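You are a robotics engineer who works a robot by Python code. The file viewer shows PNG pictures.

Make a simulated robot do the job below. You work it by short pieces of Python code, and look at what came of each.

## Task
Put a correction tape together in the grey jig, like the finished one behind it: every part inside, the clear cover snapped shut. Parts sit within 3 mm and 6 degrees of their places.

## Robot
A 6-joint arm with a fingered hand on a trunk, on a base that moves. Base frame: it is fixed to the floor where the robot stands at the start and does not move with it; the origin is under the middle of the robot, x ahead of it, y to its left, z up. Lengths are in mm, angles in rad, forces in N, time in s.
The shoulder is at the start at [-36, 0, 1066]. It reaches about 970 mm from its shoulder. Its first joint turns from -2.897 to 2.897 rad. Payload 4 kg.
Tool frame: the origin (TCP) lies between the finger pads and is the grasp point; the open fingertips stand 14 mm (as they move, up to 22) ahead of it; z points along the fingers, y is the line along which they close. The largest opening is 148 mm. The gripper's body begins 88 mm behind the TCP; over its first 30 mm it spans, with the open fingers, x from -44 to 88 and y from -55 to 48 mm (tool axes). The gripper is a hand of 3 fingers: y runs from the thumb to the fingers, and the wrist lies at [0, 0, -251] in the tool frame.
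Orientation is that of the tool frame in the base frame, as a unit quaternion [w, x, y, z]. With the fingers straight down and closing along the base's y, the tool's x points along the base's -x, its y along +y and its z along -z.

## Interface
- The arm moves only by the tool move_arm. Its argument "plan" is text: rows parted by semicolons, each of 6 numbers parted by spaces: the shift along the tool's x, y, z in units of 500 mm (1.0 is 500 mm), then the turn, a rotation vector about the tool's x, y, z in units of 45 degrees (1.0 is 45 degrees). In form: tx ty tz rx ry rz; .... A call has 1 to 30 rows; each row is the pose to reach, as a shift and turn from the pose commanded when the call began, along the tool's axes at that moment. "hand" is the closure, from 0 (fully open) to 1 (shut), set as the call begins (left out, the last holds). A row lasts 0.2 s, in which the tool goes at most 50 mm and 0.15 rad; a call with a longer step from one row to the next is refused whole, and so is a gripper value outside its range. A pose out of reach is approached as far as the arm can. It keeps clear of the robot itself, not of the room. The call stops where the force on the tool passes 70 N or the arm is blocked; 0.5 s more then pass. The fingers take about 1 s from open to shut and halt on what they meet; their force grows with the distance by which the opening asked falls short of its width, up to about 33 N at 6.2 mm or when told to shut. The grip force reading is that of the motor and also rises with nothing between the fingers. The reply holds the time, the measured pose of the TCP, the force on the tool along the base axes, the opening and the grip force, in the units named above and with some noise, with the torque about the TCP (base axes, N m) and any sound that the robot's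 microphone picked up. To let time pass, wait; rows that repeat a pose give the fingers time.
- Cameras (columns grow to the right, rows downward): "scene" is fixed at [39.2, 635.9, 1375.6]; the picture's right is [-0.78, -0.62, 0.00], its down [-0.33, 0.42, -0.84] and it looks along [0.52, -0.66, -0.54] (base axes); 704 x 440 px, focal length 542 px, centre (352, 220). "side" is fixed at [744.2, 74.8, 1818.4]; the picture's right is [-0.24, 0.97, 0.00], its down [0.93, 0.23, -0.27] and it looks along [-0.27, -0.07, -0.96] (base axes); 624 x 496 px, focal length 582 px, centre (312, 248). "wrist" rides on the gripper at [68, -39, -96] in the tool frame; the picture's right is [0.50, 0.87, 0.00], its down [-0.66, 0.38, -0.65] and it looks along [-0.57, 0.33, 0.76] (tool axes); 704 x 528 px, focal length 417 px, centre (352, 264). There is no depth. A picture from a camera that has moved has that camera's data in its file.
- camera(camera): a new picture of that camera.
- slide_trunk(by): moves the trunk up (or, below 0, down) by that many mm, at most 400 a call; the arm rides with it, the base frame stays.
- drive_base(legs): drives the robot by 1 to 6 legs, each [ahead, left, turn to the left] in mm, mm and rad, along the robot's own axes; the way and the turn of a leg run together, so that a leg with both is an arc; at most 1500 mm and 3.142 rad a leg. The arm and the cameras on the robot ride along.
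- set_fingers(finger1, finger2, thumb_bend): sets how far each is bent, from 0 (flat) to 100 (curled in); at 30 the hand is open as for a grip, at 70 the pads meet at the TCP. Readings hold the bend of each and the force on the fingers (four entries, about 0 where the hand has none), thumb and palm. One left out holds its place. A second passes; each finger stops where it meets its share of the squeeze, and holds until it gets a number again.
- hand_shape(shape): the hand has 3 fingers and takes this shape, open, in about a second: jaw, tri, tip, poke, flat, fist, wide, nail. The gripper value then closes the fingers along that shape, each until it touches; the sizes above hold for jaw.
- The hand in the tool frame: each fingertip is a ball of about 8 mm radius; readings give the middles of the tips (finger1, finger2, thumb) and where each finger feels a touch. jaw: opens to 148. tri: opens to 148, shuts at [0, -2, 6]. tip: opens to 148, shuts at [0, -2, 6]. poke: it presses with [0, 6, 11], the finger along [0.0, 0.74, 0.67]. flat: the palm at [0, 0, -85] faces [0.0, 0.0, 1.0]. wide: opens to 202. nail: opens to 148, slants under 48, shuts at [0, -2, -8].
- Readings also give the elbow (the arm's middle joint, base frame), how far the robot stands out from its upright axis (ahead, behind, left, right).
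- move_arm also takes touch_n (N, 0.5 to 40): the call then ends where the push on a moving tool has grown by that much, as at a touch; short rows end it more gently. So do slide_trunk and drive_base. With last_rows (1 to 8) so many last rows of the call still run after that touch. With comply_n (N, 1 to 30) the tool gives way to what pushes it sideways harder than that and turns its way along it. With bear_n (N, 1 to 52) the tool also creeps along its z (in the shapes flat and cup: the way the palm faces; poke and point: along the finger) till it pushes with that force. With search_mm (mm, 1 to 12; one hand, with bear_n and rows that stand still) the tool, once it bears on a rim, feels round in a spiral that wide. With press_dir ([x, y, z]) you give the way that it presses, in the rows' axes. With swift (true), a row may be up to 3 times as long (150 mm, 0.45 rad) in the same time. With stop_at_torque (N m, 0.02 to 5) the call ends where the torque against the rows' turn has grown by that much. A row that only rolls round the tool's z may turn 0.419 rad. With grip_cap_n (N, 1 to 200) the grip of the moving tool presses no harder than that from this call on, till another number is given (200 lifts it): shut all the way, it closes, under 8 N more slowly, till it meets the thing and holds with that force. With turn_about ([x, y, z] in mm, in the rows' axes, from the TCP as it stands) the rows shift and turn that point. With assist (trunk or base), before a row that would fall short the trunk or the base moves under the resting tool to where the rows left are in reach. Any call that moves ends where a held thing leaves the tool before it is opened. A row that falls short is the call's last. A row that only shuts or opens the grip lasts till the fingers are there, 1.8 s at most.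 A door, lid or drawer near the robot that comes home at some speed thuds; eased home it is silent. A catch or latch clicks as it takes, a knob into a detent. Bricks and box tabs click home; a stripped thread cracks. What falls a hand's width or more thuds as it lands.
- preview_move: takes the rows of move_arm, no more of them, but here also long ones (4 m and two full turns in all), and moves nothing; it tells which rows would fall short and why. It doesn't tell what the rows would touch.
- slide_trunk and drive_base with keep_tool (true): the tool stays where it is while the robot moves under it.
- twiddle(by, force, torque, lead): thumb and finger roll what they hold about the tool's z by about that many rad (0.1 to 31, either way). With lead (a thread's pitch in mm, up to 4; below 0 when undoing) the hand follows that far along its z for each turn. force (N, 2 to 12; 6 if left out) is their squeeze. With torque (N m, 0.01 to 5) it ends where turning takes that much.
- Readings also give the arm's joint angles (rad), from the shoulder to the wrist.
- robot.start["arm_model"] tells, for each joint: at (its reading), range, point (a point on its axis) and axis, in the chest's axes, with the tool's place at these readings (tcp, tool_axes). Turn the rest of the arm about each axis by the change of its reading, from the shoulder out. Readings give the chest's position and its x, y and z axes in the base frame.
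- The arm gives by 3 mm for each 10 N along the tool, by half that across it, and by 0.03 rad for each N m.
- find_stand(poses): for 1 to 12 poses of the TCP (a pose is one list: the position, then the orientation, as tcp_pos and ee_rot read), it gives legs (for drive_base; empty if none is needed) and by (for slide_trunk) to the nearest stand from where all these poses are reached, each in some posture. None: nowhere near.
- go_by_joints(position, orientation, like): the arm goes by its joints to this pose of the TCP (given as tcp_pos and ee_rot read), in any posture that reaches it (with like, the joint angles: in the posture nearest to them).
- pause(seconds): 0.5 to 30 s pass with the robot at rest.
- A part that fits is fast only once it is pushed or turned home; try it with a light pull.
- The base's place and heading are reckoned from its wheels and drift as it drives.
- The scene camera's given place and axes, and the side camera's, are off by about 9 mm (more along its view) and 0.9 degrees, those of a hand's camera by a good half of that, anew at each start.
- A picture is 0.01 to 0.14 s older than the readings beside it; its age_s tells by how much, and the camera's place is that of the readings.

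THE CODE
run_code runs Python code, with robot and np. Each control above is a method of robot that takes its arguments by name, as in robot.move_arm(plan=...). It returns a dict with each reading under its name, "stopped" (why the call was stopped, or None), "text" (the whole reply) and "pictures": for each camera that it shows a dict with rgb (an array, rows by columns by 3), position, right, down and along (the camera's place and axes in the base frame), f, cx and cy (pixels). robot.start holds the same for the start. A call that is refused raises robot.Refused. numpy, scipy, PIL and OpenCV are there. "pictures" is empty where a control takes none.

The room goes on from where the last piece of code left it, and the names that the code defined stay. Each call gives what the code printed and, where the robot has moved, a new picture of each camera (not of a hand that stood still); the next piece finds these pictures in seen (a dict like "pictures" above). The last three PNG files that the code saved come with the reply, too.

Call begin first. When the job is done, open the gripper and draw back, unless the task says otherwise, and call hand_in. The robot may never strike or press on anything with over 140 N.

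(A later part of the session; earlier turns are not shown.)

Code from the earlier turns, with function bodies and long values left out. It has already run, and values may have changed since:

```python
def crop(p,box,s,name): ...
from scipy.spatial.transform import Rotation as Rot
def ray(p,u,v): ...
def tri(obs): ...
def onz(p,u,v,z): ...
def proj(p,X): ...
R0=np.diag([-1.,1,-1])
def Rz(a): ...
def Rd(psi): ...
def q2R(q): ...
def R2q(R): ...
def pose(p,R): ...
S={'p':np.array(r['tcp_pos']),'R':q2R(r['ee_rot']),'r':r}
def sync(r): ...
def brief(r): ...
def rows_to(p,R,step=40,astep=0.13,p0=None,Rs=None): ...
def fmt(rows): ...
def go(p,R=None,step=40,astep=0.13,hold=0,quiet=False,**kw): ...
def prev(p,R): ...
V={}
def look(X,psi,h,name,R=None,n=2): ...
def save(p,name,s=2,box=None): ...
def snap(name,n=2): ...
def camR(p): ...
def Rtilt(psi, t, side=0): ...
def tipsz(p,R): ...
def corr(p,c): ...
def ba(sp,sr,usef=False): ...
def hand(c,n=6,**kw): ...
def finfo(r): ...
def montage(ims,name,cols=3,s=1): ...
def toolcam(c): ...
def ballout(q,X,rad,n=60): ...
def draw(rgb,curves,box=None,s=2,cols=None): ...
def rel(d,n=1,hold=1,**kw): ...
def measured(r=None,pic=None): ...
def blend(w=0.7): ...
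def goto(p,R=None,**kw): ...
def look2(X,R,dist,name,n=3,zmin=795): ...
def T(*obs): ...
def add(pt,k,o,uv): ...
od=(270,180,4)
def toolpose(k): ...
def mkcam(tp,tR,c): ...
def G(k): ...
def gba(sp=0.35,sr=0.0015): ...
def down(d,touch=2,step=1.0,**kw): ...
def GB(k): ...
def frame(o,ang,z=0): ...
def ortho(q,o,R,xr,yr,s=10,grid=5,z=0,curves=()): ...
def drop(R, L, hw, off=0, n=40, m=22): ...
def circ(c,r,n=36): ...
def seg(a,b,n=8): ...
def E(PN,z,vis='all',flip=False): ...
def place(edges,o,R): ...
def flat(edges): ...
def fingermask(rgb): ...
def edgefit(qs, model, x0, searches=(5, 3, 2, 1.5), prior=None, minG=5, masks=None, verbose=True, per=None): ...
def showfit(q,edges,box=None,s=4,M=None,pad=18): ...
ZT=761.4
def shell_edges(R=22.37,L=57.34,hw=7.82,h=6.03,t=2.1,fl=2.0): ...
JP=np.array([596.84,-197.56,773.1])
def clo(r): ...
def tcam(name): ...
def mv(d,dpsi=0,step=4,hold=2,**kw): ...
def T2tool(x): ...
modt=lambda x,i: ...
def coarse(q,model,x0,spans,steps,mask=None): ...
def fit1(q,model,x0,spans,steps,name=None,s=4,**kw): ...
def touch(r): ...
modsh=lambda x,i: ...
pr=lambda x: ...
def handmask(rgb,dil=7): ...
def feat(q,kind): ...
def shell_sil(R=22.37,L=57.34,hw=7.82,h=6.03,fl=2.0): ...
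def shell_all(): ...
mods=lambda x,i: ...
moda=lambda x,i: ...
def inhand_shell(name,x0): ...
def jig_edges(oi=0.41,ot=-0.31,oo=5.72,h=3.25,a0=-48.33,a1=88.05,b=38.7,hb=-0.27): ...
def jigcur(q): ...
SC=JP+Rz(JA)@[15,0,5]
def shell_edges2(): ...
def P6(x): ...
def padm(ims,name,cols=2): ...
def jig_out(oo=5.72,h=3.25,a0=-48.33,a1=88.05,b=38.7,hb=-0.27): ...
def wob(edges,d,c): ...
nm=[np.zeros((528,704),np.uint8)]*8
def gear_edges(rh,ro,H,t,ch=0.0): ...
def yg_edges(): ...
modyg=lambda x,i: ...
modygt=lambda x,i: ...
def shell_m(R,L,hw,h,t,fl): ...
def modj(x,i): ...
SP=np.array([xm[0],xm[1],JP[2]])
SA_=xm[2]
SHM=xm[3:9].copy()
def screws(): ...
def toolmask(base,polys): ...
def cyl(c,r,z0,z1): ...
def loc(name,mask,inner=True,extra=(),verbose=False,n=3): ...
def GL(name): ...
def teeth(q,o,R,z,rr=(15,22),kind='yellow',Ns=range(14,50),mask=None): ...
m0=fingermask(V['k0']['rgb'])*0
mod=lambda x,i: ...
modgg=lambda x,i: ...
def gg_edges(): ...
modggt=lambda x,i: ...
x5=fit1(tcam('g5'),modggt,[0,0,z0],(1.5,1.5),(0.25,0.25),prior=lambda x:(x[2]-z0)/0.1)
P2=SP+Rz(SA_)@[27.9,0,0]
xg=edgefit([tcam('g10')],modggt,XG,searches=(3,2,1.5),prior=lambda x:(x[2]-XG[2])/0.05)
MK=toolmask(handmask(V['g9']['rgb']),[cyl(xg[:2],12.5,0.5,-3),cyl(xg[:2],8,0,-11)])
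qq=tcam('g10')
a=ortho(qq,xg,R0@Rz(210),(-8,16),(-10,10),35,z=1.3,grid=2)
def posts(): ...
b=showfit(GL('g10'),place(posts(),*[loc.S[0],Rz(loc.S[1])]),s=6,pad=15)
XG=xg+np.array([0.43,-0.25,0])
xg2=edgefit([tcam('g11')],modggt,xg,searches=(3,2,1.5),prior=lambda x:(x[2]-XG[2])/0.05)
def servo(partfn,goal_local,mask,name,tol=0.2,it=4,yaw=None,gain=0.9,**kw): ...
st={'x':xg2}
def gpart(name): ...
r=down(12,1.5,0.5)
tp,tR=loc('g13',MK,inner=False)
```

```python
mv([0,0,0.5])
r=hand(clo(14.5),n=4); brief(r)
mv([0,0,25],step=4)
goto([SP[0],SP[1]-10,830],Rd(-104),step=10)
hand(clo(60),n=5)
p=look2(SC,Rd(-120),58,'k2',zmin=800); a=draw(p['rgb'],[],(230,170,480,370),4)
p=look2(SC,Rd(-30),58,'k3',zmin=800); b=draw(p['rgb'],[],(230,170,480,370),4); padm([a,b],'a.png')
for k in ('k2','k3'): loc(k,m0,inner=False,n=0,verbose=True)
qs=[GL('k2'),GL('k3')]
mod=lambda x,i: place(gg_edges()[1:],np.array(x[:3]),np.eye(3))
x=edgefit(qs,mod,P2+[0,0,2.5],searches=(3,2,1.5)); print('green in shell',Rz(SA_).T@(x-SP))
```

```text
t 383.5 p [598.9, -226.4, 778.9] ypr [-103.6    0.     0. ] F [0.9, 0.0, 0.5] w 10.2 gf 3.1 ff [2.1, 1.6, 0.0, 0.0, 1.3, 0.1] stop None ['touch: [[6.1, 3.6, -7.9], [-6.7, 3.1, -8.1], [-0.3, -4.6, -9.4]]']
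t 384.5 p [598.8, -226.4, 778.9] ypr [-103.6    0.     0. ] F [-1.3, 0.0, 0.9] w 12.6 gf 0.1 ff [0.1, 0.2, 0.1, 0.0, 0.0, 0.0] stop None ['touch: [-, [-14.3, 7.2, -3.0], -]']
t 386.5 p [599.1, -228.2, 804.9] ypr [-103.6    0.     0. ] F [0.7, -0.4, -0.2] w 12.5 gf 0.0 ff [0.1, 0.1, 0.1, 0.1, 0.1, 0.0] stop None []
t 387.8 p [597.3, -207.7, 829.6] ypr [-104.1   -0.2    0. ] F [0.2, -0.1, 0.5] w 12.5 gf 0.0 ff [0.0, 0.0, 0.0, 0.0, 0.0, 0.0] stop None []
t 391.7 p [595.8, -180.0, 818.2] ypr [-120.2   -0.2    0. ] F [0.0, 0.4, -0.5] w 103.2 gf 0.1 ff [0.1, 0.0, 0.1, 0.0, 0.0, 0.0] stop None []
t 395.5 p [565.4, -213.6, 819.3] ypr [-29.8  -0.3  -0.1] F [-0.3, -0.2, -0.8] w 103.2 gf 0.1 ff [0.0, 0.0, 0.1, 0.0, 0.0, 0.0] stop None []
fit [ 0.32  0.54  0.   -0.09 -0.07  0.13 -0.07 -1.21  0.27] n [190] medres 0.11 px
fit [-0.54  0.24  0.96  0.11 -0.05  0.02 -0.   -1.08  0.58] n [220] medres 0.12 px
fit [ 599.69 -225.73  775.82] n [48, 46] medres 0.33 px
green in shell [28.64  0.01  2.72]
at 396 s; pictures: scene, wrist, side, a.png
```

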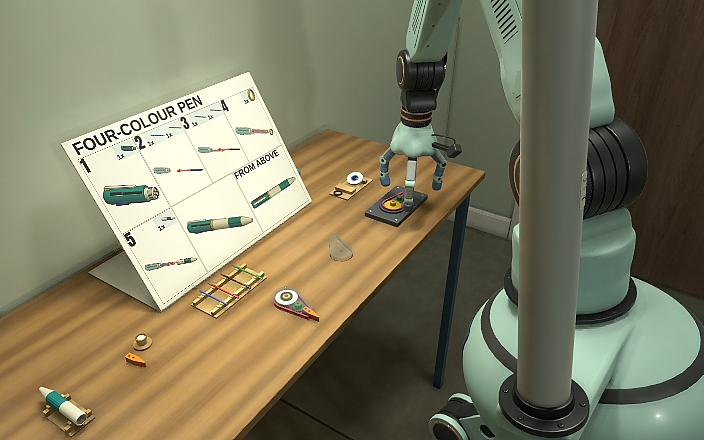

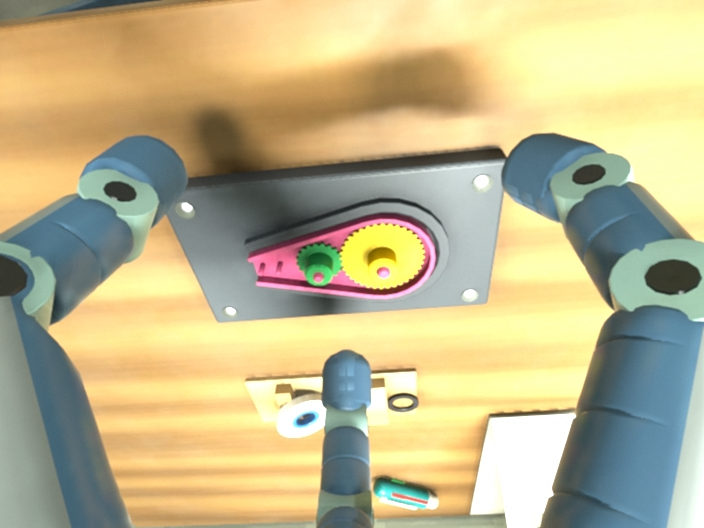

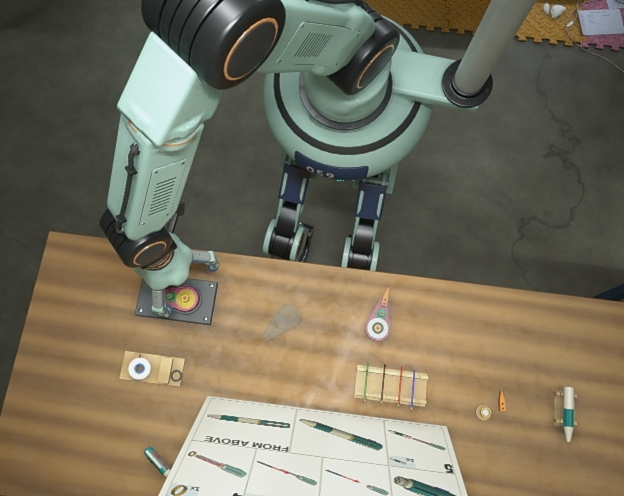

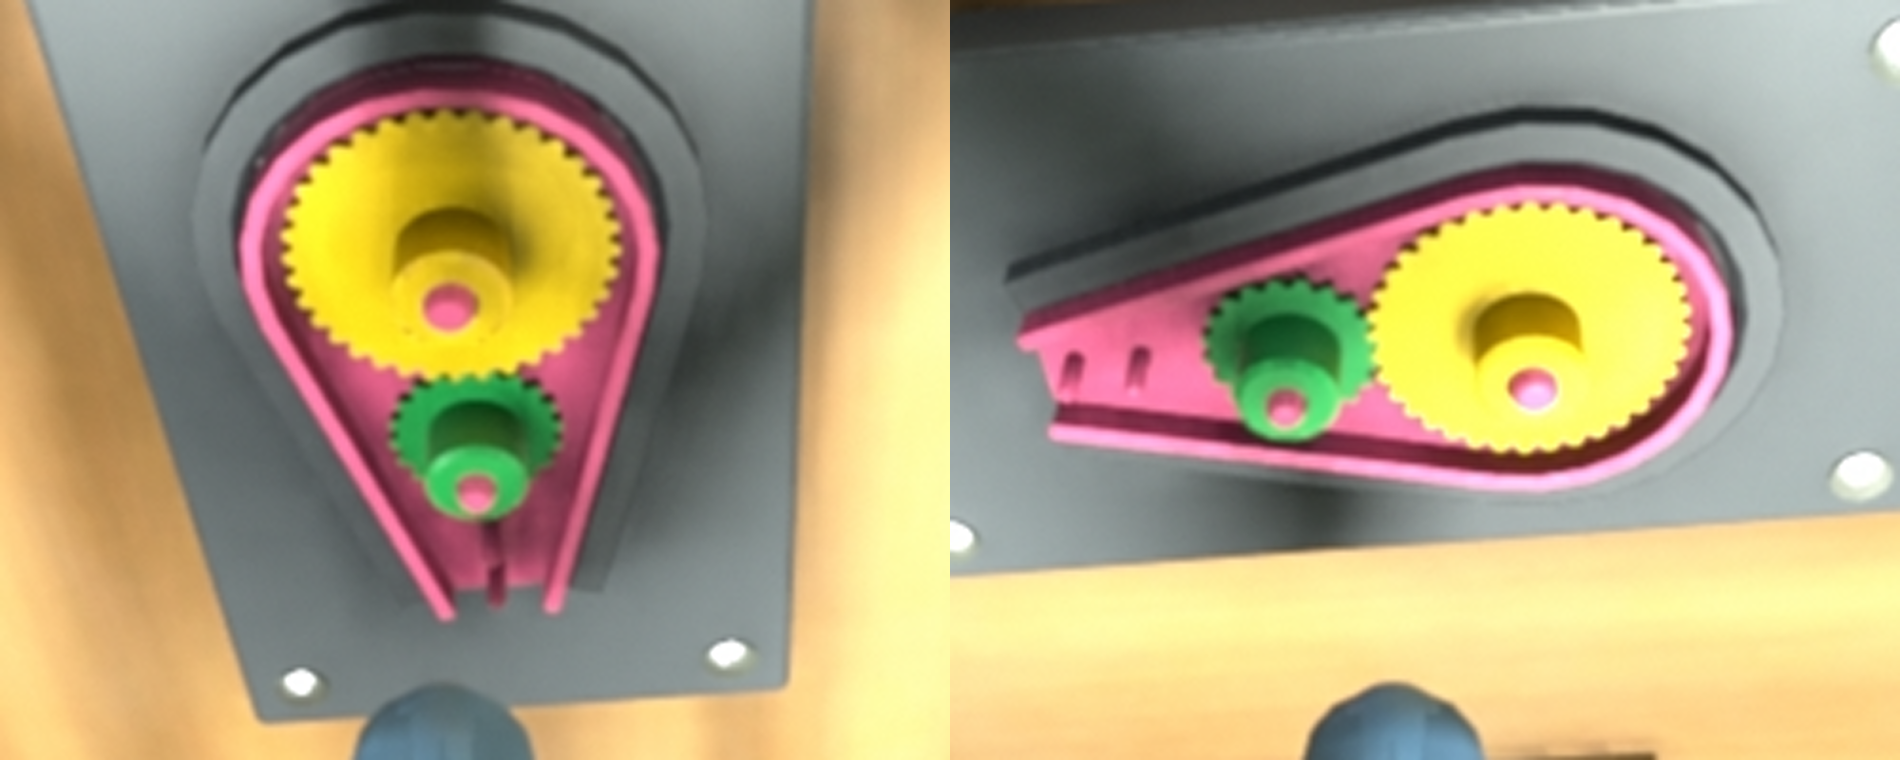

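```python
mod=lambda x,i: place(shell_m(*SHM)[:1],*P6(x))
x=edgefit(qs,mod,[*(SP+[0,-1.1,0]),SA_,0,0],searches=(2,1.5),masks=nm); print(x[:3]-JP)
SP[:2]+=[-0.03,-1.15]; SA_+=0.4
goto([580,100,850],Rd(-60))
r=hand(clo(16),n=6,grip_cap_n=4); finfo(r); ims=[snap('f0',1)['rgb']]
r=robot.set_fingers(thumb_bend=40); finfo(r); ims.append(snap('f1',1)['rgb'])
r=robot.set_fingers(finger1=73,finger2=73); finfo(r); ims.append(snap('f2',1)['rgb'])
r=robot.set_fingers(finger1=66,finger2=66); finfo(r); ims.append(snap('f3',1)['rgb'])
montage(ims,'a.png',2)
x,e=T(('t0',od,(88,228)),('t1',od,(80,447)),('t2',od,(358,593))); print('stand',x,e)
```

```text
fit [ 596.73 -198.36  773.26  -83.83   -0.11    0.36] n [76, 80] medres 0.11 px
[-0.11 -0.8   0.16]
t 398.3 p [580.2, 100.8, 849.9] ypr [-60.4  -0.2  -0. ] F [0.5, -0.1, 0.8] w 103.2 gf 0.0 ff [0.0, 0.0, 0.1, 0.1, 0.1, 0.0] stop None []
nail w 15.1 gf 0.0 bend [71.0, 71.0, 59.0] tips [[14.6, 8.2, -8.4], [-14.6, 8.4, -7.2], [0.4, -16.1, -7.5]] [0.0, 0.0, 0.1, 0.2, 0.0, 0.0]
fingers w 28.6 gf 0.1 bend [71.0, 71.0, 40.0] tips [[14.6, 8.2, -8.4], [-14.6, 8.4, -7.2], [-0.5, -33.3, 0.2]] [0.0, 0.0, 0.1, 0.1, 0.0, 0.0]
fingers w 36.1 gf 0.1 bend [73.0, 73.0, 39.0] tips [[9.1, 4.9, -7.1], [-8.9, 4.8, -6.9], [0.5, -44.5, -0.1]] [0.0, 0.0, 0.0, 0.0, 0.0, 0.1]
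fingers w 39.3 gf 0.0 bend [74.0, 74.0, 39.0] tips [[6.0, 2.9, -5.8], [-6.7, 3.1, -5.7], [-0.1, -50.1, 0.7]] [0.0, 0.0, 0.0, 0.0, 0.0, 0.0]
stand [668.68 363.04 774.38] [0.22 0.15 0.31]
at 405 s; pictures: scene, wrist, side, a.png
```

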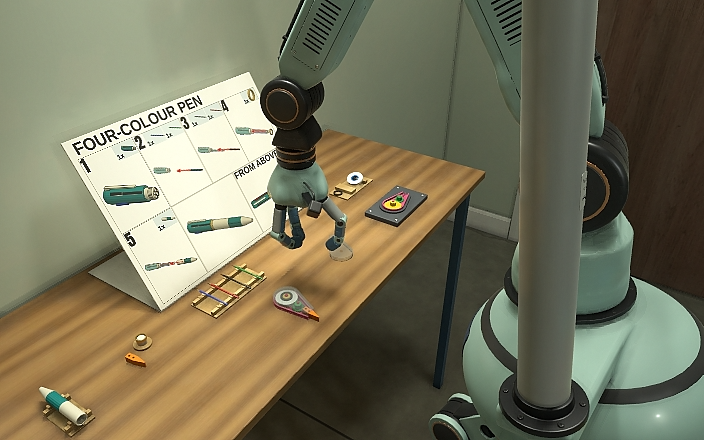

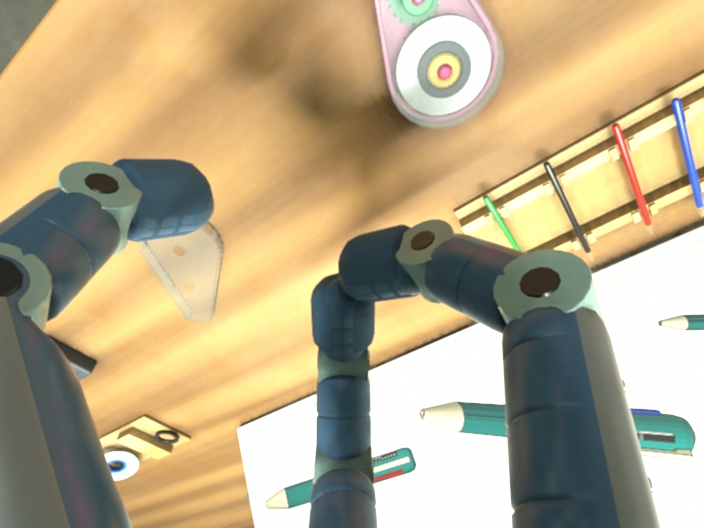

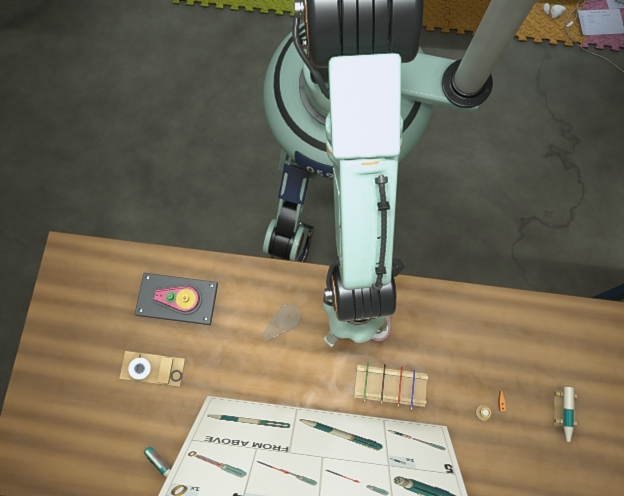

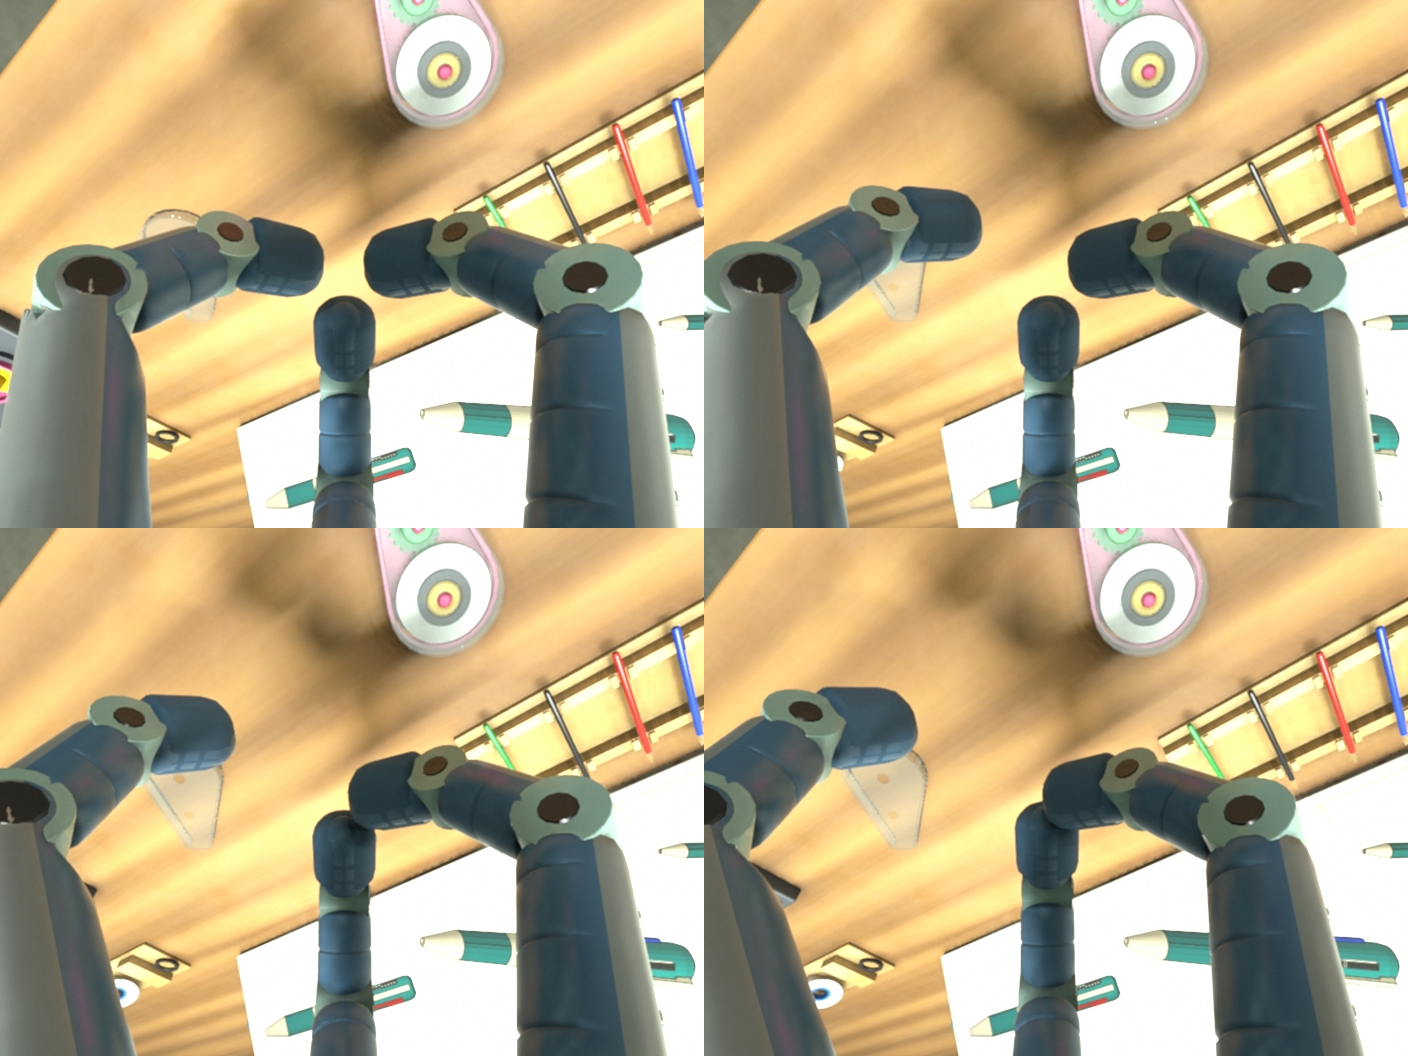

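```python
for i in range(3): r=robot.pause(seconds=2); finfo(r)
for i in range(3): r=robot.set_fingers(finger1=66,finger2=66); finfo(r)
r=robot.set_fingers(finger1=55,finger2=55); finfo(r)
r=robot.set_fingers(finger1=66,finger2=66); finfo(r)
r=robot.set_fingers(finger1=80,finger2=80); finfo(r)
r=robot.set_fingers(thumb_bend=30); finfo(r)
r=robot.set_fingers(thumb_bend=0); finfo(r)
```

```text
fingers w 42.8 gf 0.1 bend [71.0, 72.0, 42.0] tips [[7.9, 4.5, 0.3], [-8.0, 4.4, 0.2], [0.0, -53.3, 3.5]] [0.1, 0.0, 0.0, 0.0, 0.0, 0.0]
fingers w 48.9 gf 0.2 bend [67.0, 68.0, 45.0] tips [[12.2, 6.6, 5.0], [-12.6, 6.5, 5.1], [0.1, -56.8, 3.9]] [0.0, 0.0, 0.1, 0.0, 0.0, 0.0]
fingers w 49.9 gf 0.1 bend [66.0, 66.0, 45.0] tips [[12.8, 8.2, 5.9], [-12.7, 7.6, 5.8], [0.1, -56.8, 3.9]] [0.0, 0.0, 0.0, 0.0, 0.0, 0.0]
fingers w 49.9 gf 0.1 bend [66.0, 66.0, 45.0] tips [[12.8, 8.2, 5.9], [-12.7, 7.6, 5.8], [0.1, -56.8, 3.9]] [0.0, 0.0, 0.1, 0.0, 0.1, 0.1]
fingers w 49.9 gf 0.0 bend [66.0, 66.0, 45.0] tips [[12.8, 8.2, 5.9], [-12.7, 7.6, 5.8], [0.1, -56.8, 3.9]] [0.1, 0.0, 0.1, 0.1, 0.1, 0.0]
fingers w 49.9 gf 0.0 bend [66.0, 66.0, 45.0] tips [[12.8, 8.2, 5.9], [-12.7, 7.6, 5.8], [0.1, -56.8, 3.9]] [0.0, 0.0, 0.0, 0.0, 0.0, 0.1]
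fingers w 53.8 gf 0.2 bend [63.0, 63.0, 45.0] tips [[18.1, 11.0, 6.2], [-17.6, 10.2, 6.1], [0.1, -56.8, 3.9]] [0.0, 0.1, 0.0, 0.0, 0.0, 0.1]
fingers w 50.5 gf 0.0 bend [65.0, 66.0, 45.0] tips [[13.9, 8.4, 6.3], [-14.3, 7.9, 5.7], [0.1, -56.8, 3.9]] [0.0, 0.0, 0.0, 0.0, 0.0, 0.1]
fingers w 44.0 gf 0.0 bend [72.0, 72.0, 45.0] tips [[7.2, 2.7, 1.2], [-6.1, 2.6, 0.7], [0.1, -56.8, 3.9]] [0.1, 0.0, 0.0, 0.1, 0.0, 0.0]
fingers w 39.9 gf 0.1 bend [72.0, 72.0, 46.0] tips [[5.8, 3.8, 1.0], [-6.1, 2.6, 0.7], [-0.5, -51.9, 6.0]] [0.0, 0.0, 0.1, 0.1, 0.0, 0.0]
fingers w 56.0 gf 0.2 bend [72.0, 72.0, 42.0] tips [[5.8, 3.8, 1.0], [-6.1, 2.6, 0.7], [0.7, -68.4, 4.5]] [0.1, 0.1, 0.0, 0.0, 0.0, 0.1]
at 420 s; pictures: scene, wrist, side
```

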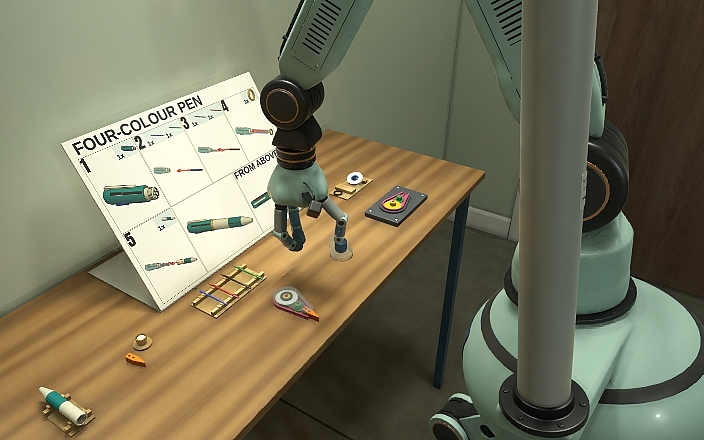

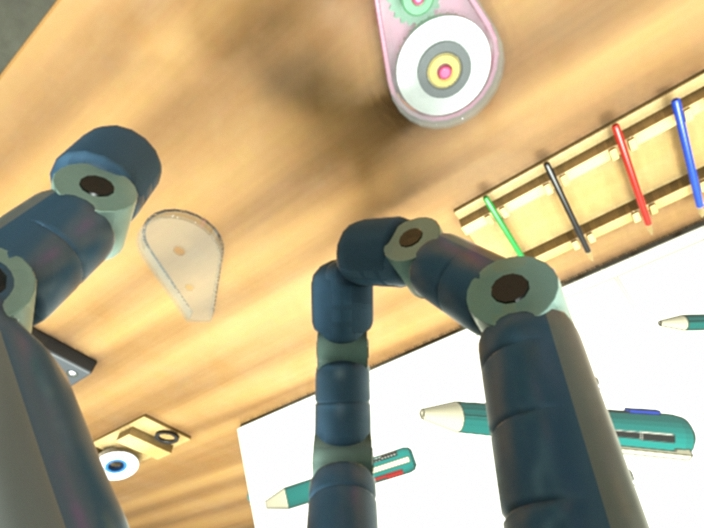

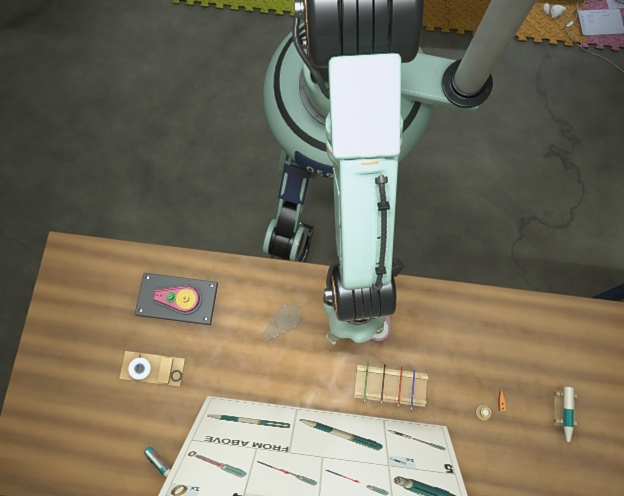

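```python
r=robot.move_arm(plan=fmt([np.zeros(6)]),grip_cap_n=8)
def rz(r): return [(round(float(np.hypot(t[0],t[1])),1),t[2]) for t in r['fingertips']]
for tgt in (80,90):
    r=robot.hand_shape(shape='nail'); r=hand(clo(27),n=8,grip_cap_n=4); print(rz(r),r['bend'])
    for i in range(5):
        r=robot.set_fingers(finger1=tgt,finger2=tgt); print(tgt,r['time_s'],rz(r),r['bend'],r['gripper_force'])
        if rz(r)[0][0]<9: break
```

```text
[(26.2, -8.1), (26.3, -7.5), (26.6, -8.4)] [64.0, 64.0, 53.0]
80 426.5 [(23.8, -7.1), (22.8, -5.9), (26.6, -8.4)] [66.0, 66.0, 53.0] 0.1
80 427.8 [(18.1, -5.7), (17.1, -7.4), (26.6, -8.4)] [70.0, 70.0, 52.0] 0.2
80 429.0 [(11.9, -6.5), (10.6, -6.4), (26.6, -8.4)] [72.0, 73.0, 52.0] 0.1
80 430.1 [(7.2, -4.2), (7.7, -5.6), (26.6, -8.4)] [73.0, 73.0, 51.0] 0.2
[(28.2, -7.5), (27.9, -8.6), (27.1, -8.6)] [64.0, 64.0, 53.0]
90 436.4 [(22.5, -6.8), (22.7, -7.0), (27.1, -8.6)] [67.0, 67.0, 53.0] 0.1
90 437.7 [(14.7, -8.6), (13.8, -8.7), (27.1, -8.6)] [72.0, 72.0, 52.0] 0.0
90 439.0 [(7.6, -10.5), (7.0, -10.5), (27.1, -8.6)] [75.0, 76.0, 52.0] 0.0
at 439 s; pictures: scene, wrist, side
```

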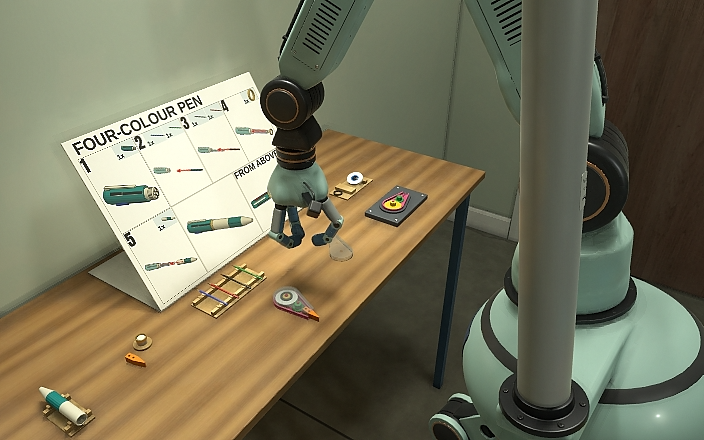

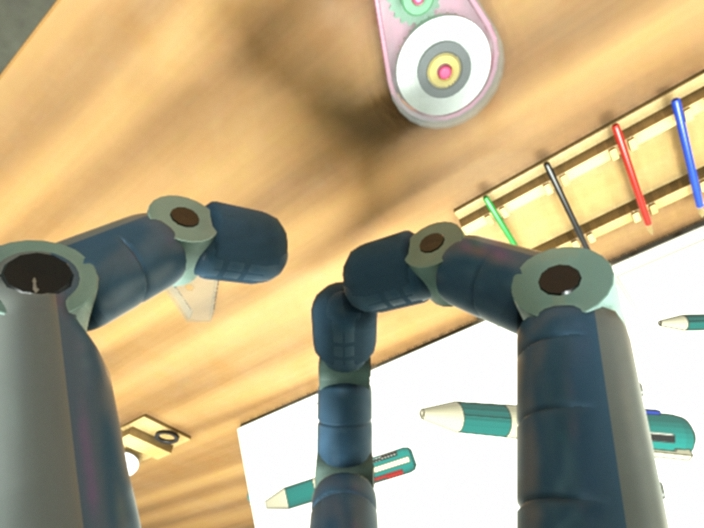

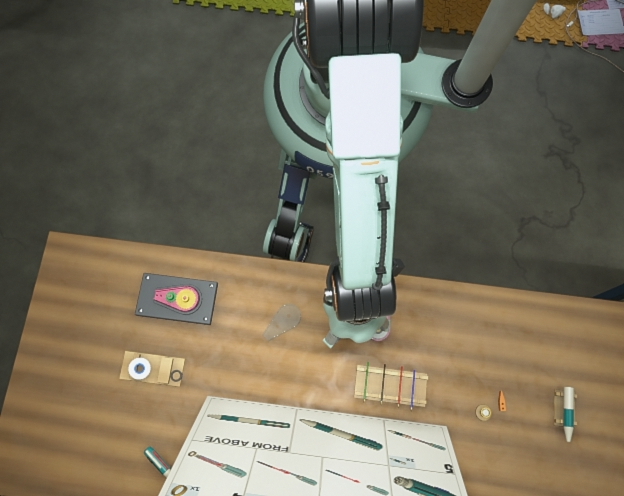

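```python
for i in range(3):
    r=hand(clo(26),n=1); print(r['shape'],rz(r))
def tip_edges(rear=-4.1,sh=11.9,nose=29.7,hw=4.55,nw=0.5,H=9.0,rh=1.45,bottom=True):
    pts=[(rear,-hw),(sh,-hw),(nose,-nw),(nose,nw),(sh,hw),(rear,hw)]; ed=[]
    for k,n in ((0,12),(1,12),(3,12),(4,12),(5,8)):
        sg=seg(pts[k],pts[(k+1)%6],n); ed.append(E(sg,H,'both'))
        if bottom: ed.append(E(sg,0,'sil'))
    return ed+[E(circ((0,0),rh,14),H),E(circ((8,0),rh,14),H)]
qs=[GB(k) for k in ('t0','t1','t2')]
mod=lambda x,i: place(tip_edges(*x[3:]),np.array([x[0],x[1],ZT]),Rz(x[2]))
xt=edgefit(qs,mod,[653.98,392.94,-166.6,-4.1,11.9,29.7,4.55,0.5,9,1.45],searches=(2,1.5,1.5),prior=lambda x:(x[7]-0.5)/0.1)
padm([showfit(q,mod(xt,i),M=edgefit.M[i],s=6) for i,q in enumerate(qs)],'a.png',3)
TM=xt[3:].copy(); TP0=xt[:3].copy()
u=Rz(TP0[2])[:,0]; cen=np.array([*TP0[:2],0])+u*(TM[0]+6.1)
hand(clo(17.5),n=3)
goto([cen[0]-20,cen[1],830],Rd(TP0[2]+150))
goto([cen[0],cen[1],790],Rd(TP0[2]+150),step=15)
modtip=lambda x,i: place(tip_edges(*TM),np.array([x[0],x[1],ZT]),Rz(x[2]))
snap('t3',3); x=fit1(G('t3'),modtip,TP0,(2,2,3),(0.4,0.4,1),'b.png',s=6)
```

```text
nail [(25.4, -7.5), (25.3, -7.9), (25.8, -7.3)]
nail [(25.4, -7.5), (27.6, -8.6), (25.8, -7.3)]
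nail [(25.4, -7.5), (27.6, -8.6), (25.8, -7.3)]
fit [ 653.99  392.95 -166.26   -4.24   12.28   31.66    4.61    0.5     8.9     1.31] n [108, 90, 108] medres 0.11 px
t 444.7 p [632.0, 392.8, 829.9] ypr [-16.4   0.2   0.3] F [-1.0, 0.2, 0.2] w 18.9 gf 0.1 ff [0.0, 0.0, 0.0, 0.0, 0.0, 0.1] stop None []
t 446.5 p [652.8, 392.3, 790.6] ypr [-16.1  -0.2   0. ] F [-0.7, 0.0, -0.8] w 18.9 gf 0.0 ff [0.0, 0.0, 0.0, 0.0, 0.1, 0.0] stop None []
fit [ 655.22  392.98 -166.25] n [61] medres 0.30 px
at 447 s; pictures: scene, wrist, side, a.png, b.png
```

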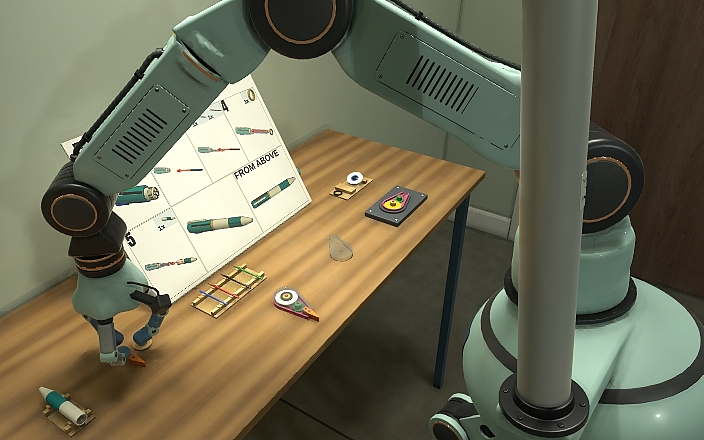

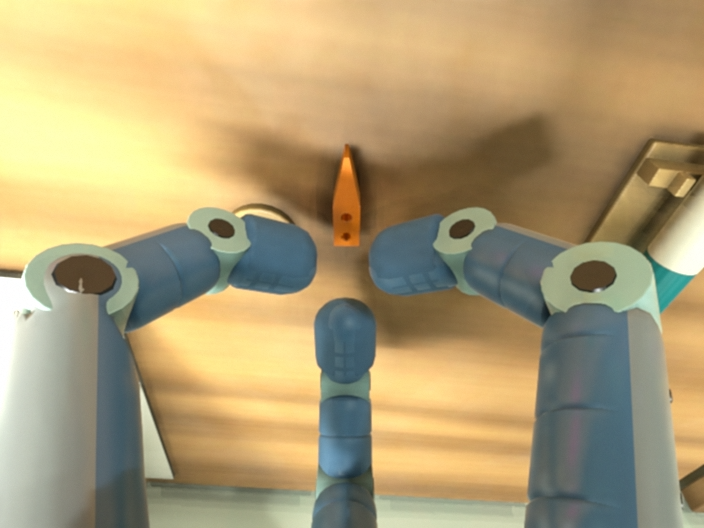

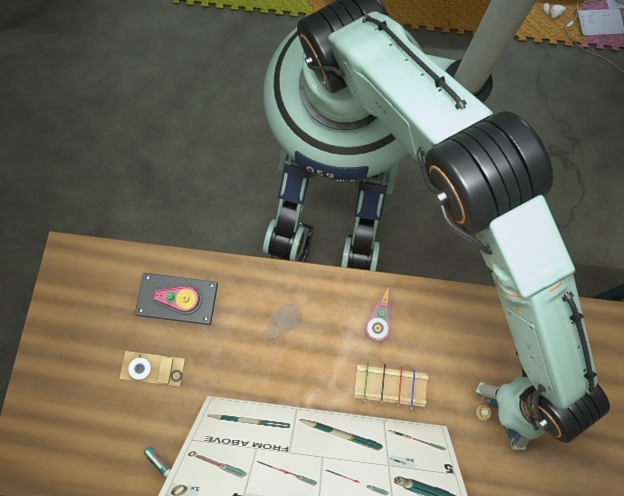

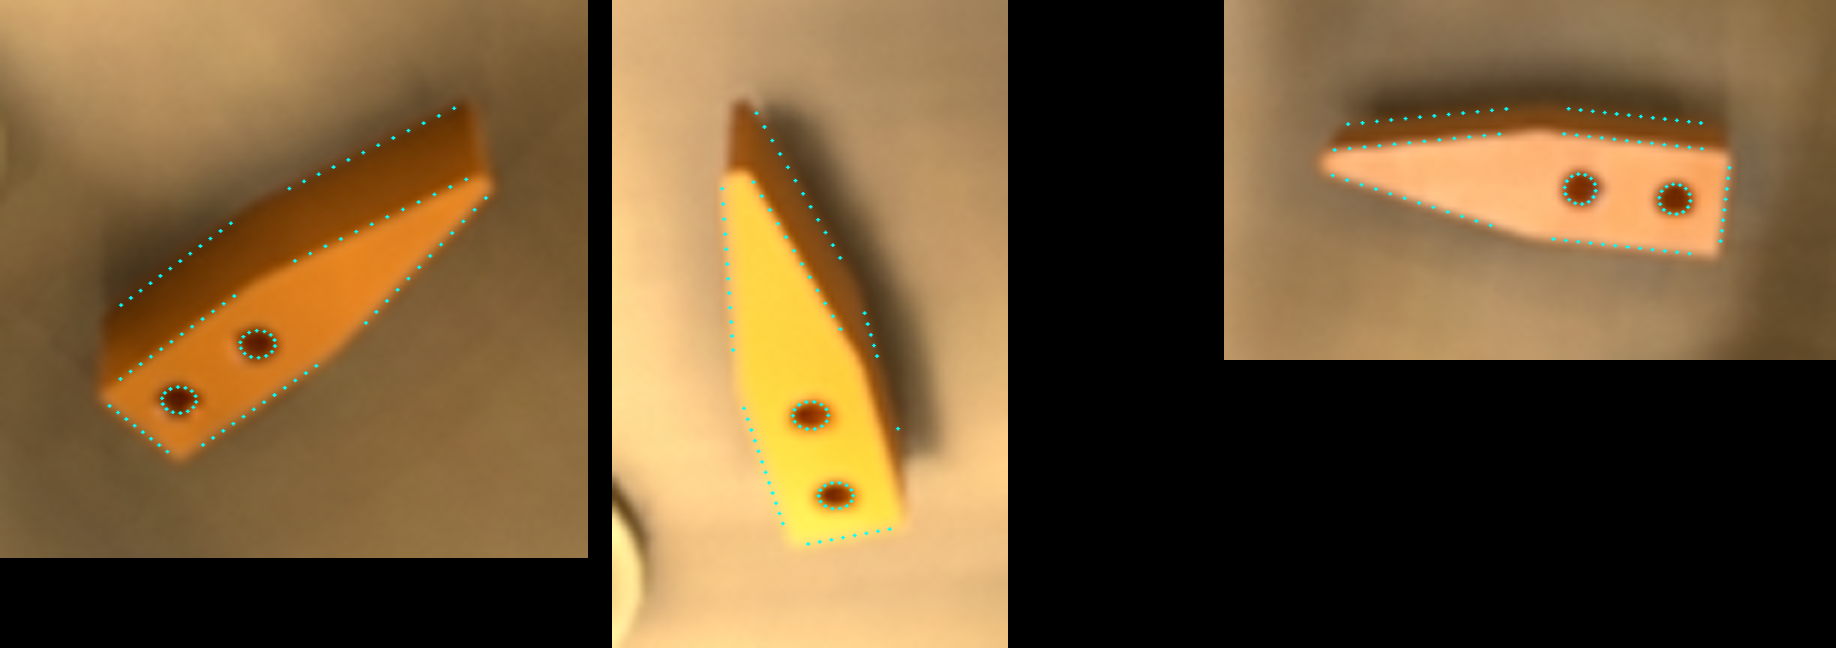

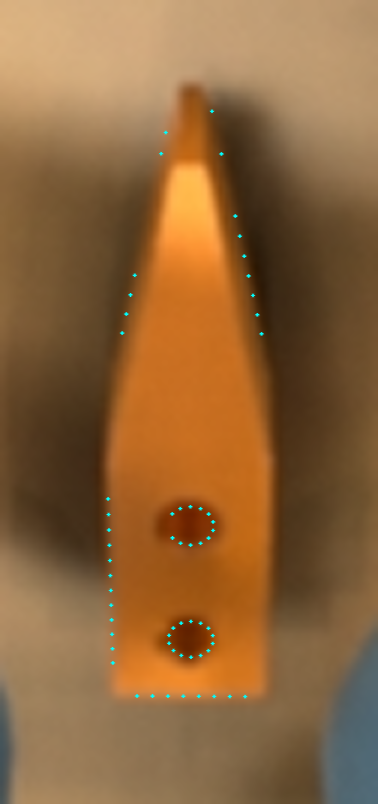

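```python
tp=toolpose('t3')[0]; S['p']=tp.copy(); cen=np.array([*x[:2],0])+u*(TM[0]+6.1)
mv([cen[0]-tp[0],cen[1]-tp[1],-10],step=4,hold=0)
r=down(13,1.5,1.0); snap('t4',2); save(V['t4'],'a.png',3,(100,150,560,420))
```

```text
t 447.4 p [651.5, 393.1, 781.5] ypr [-16.1  -0.1   0. ] F [0.7, -0.8, -0.1] w 18.9 gf 0.2 ff [0.0, 0.0, 0.1, 0.0, 0.1, 0.1] stop None []
t 450.4 p [652.2, 392.7, 766.7] ypr [-16.1  -0.1   0. ] F [-0.8, -0.7, -0.2] w 18.9 gf 0.0 ff [0.0, 0.0, 0.0, 0.0, 0.1, 0.0] stop None []
at 450 s; pictures: scene, wrist, side, a.png
```

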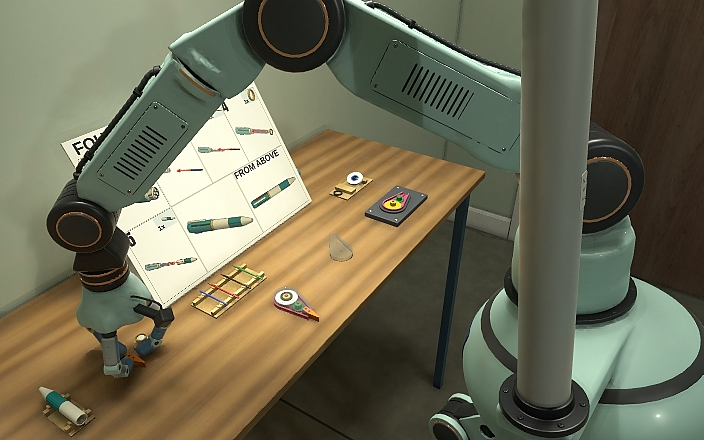

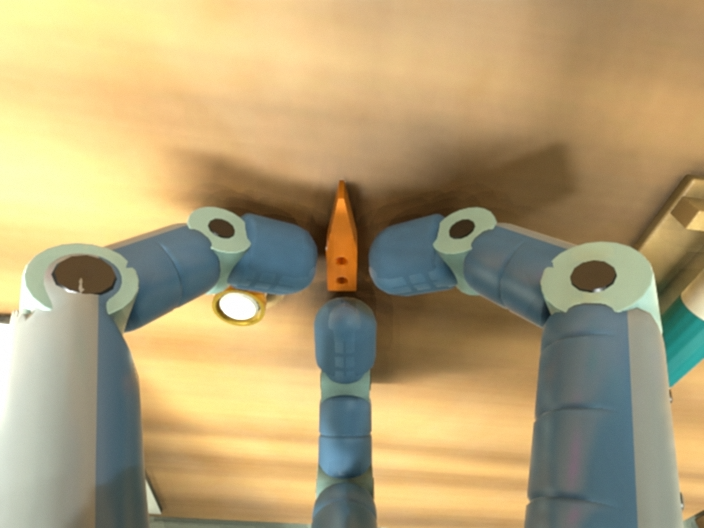

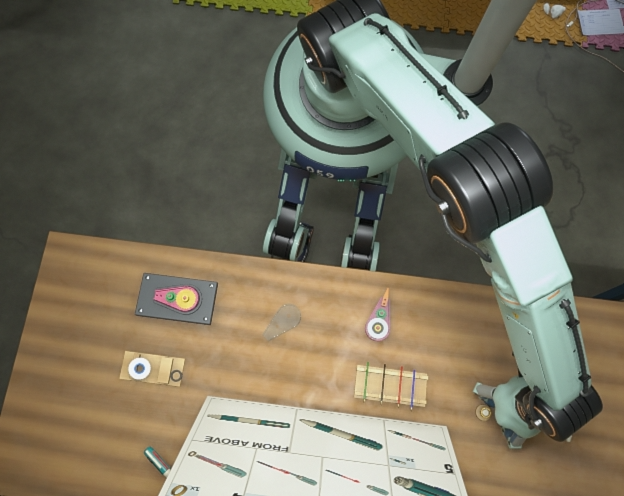

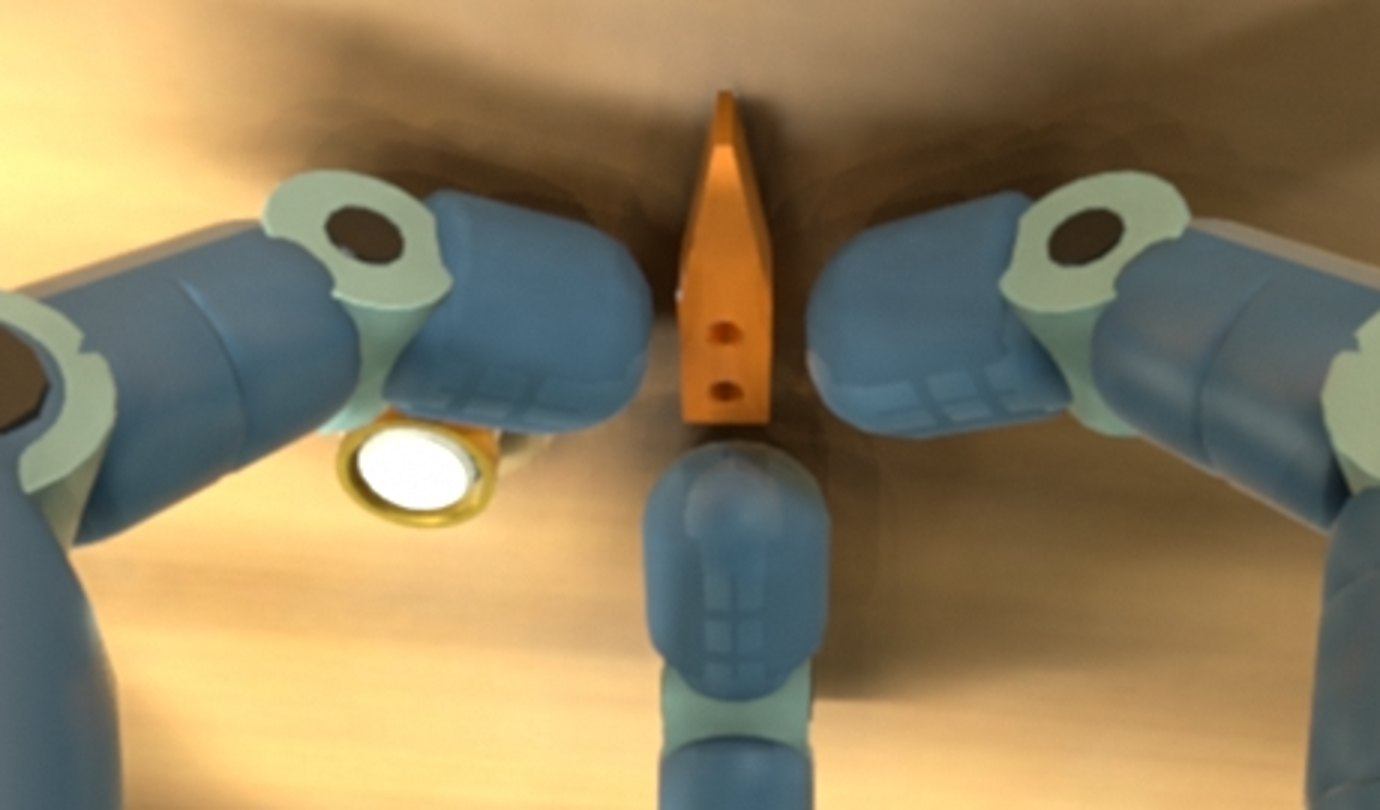

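```python
r=down(9,1.5,0.5); touch(r)
mv([0,0,0.5])
r=hand(1.0,n=7,grip_cap_n=3); brief(r); finfo(r)
modtt=lambda x,i: place(tip_edges(*TM),*T2tool(x))
p=snap('t5',3); z0=toolpose('t5')[0][2]-ZT; print(z0)
prt=lambda x:[(x[2]-z0)/0.3,x[4]/1.5,x[5]/1.5]
x5=fit1(tcam('t5'),modtt,[-1.6,0.9,z0,210,0,0],(2,2,0,6),(0.4,0.4,1,1),prior=prt,s=6); a=fit1.im
r=mv([0,0,6],step=2); finfo(r)
r=robot.pause(seconds=2); S['r']=r; finfo(r); touch(r)
p=snap('t6',3); x6=fit1(tcam('t6'),modtt,x5,(1,1,0,3),(0.4,0.4,1,1),prior=prt,s=6)
padm([a,fit1.im],'a.png',2)
```

```text
t 454.4 p [653.6, 392.2, 759.5] ypr [-16.1  -0.2   0. ] F [0.2, 0.3, -0.3] w 18.8 gf 0.0 ff [0.0, 0.0, 0.0, 0.1, 0.4, 0.0] stop stopped in row 17: the force on the tool changed by as much as was asked; the commanded pose now lies on the row's line, as far along as the tool got ['touch: [-, -, [0.1, -18.0, -0.1]]', "stopped in row 17: the force on the tool changed by as much as was asked; the commanded pose now lies on the row's line, as far along as the tool got"]
['touch: [-, -, [0.1, -18.0, -0.1]]']
t 455.1 p [653.6, 392.2, 759.4] ypr [-16.1  -0.2   0. ] F [0.2, 0.2, 0.9] w 18.8 gf 0.1 ff [0.0, 0.1, 0.0, 0.0, 0.2, 0.0] stop None []
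t 456.9 p [653.6, 392.2, 759.4] ypr [-16.1  -0.1   0. ] F [0.8, 0.9, 0.6] w 8.7 gf 3.5 ff [3.1, 1.3, 0.0, 0.0, 2.6, 0.0] stop None ['touch: [[5.9, 1.1, -8.4], [-3.3, 2.5, -8.8], [4.6, -7.1, -5.5]]']
nail w 8.7 gf 3.5 bend [73.0, 74.0, 61.0] tips [[9.9, 6.8, -8.1], [-8.6, 4.3, -9.0], [0.4, -11.8, -8.1]] [3.1, 1.3, 0.0, 0.0, 2.6, 0.0]
-1.8346275873094555
fit [ -0.07   0.42  -1.56 209.7    1.37  -1.86] n [45] medres 0.32 px
t 458.0 p [652.0, 391.7, 768.1] ypr [-16.1  -0.1   0. ] F [0.1, -0.4, 0.4] w 8.3 gf 2.7 ff [3.8, 1.0, 0.0, 0.0, 3.4, 0.0] stop None ['touch: [[7.8, 1.4, -7.2], [-2.5, 0.6, -8.1], [3.9, -6.9, -5.9]]']
nail w 8.3 gf 2.7 bend [73.0, 73.0, 61.0] tips [[11.1, 6.4, -8.8], [-9.8, 4.5, -7.9], [0.6, -12.6, -8.2]] [3.8, 1.0, 0.0, 0.0, 3.4, 0.0]
nail w 8.3 gf 2.7 bend [73.0, 73.0, 61.0] tips [[11.1, 6.4, -8.8], [-9.8, 4.5, -7.9], [0.6, -12.6, -8.2]] [3.8, 1.0, 0.0, 0.1, 3.4, 0.0]
['touch: [[7.2, 1.0, -7.3], [-3.4, 0.0, -8.3], [3.9, -6.5, -4.6]]']
fit [  0.79   0.34  -1.79 211.78   0.16  -5.57] n [56] medres 0.22 px
at 460 s; pictures: scene, wrist, side, a.png
```

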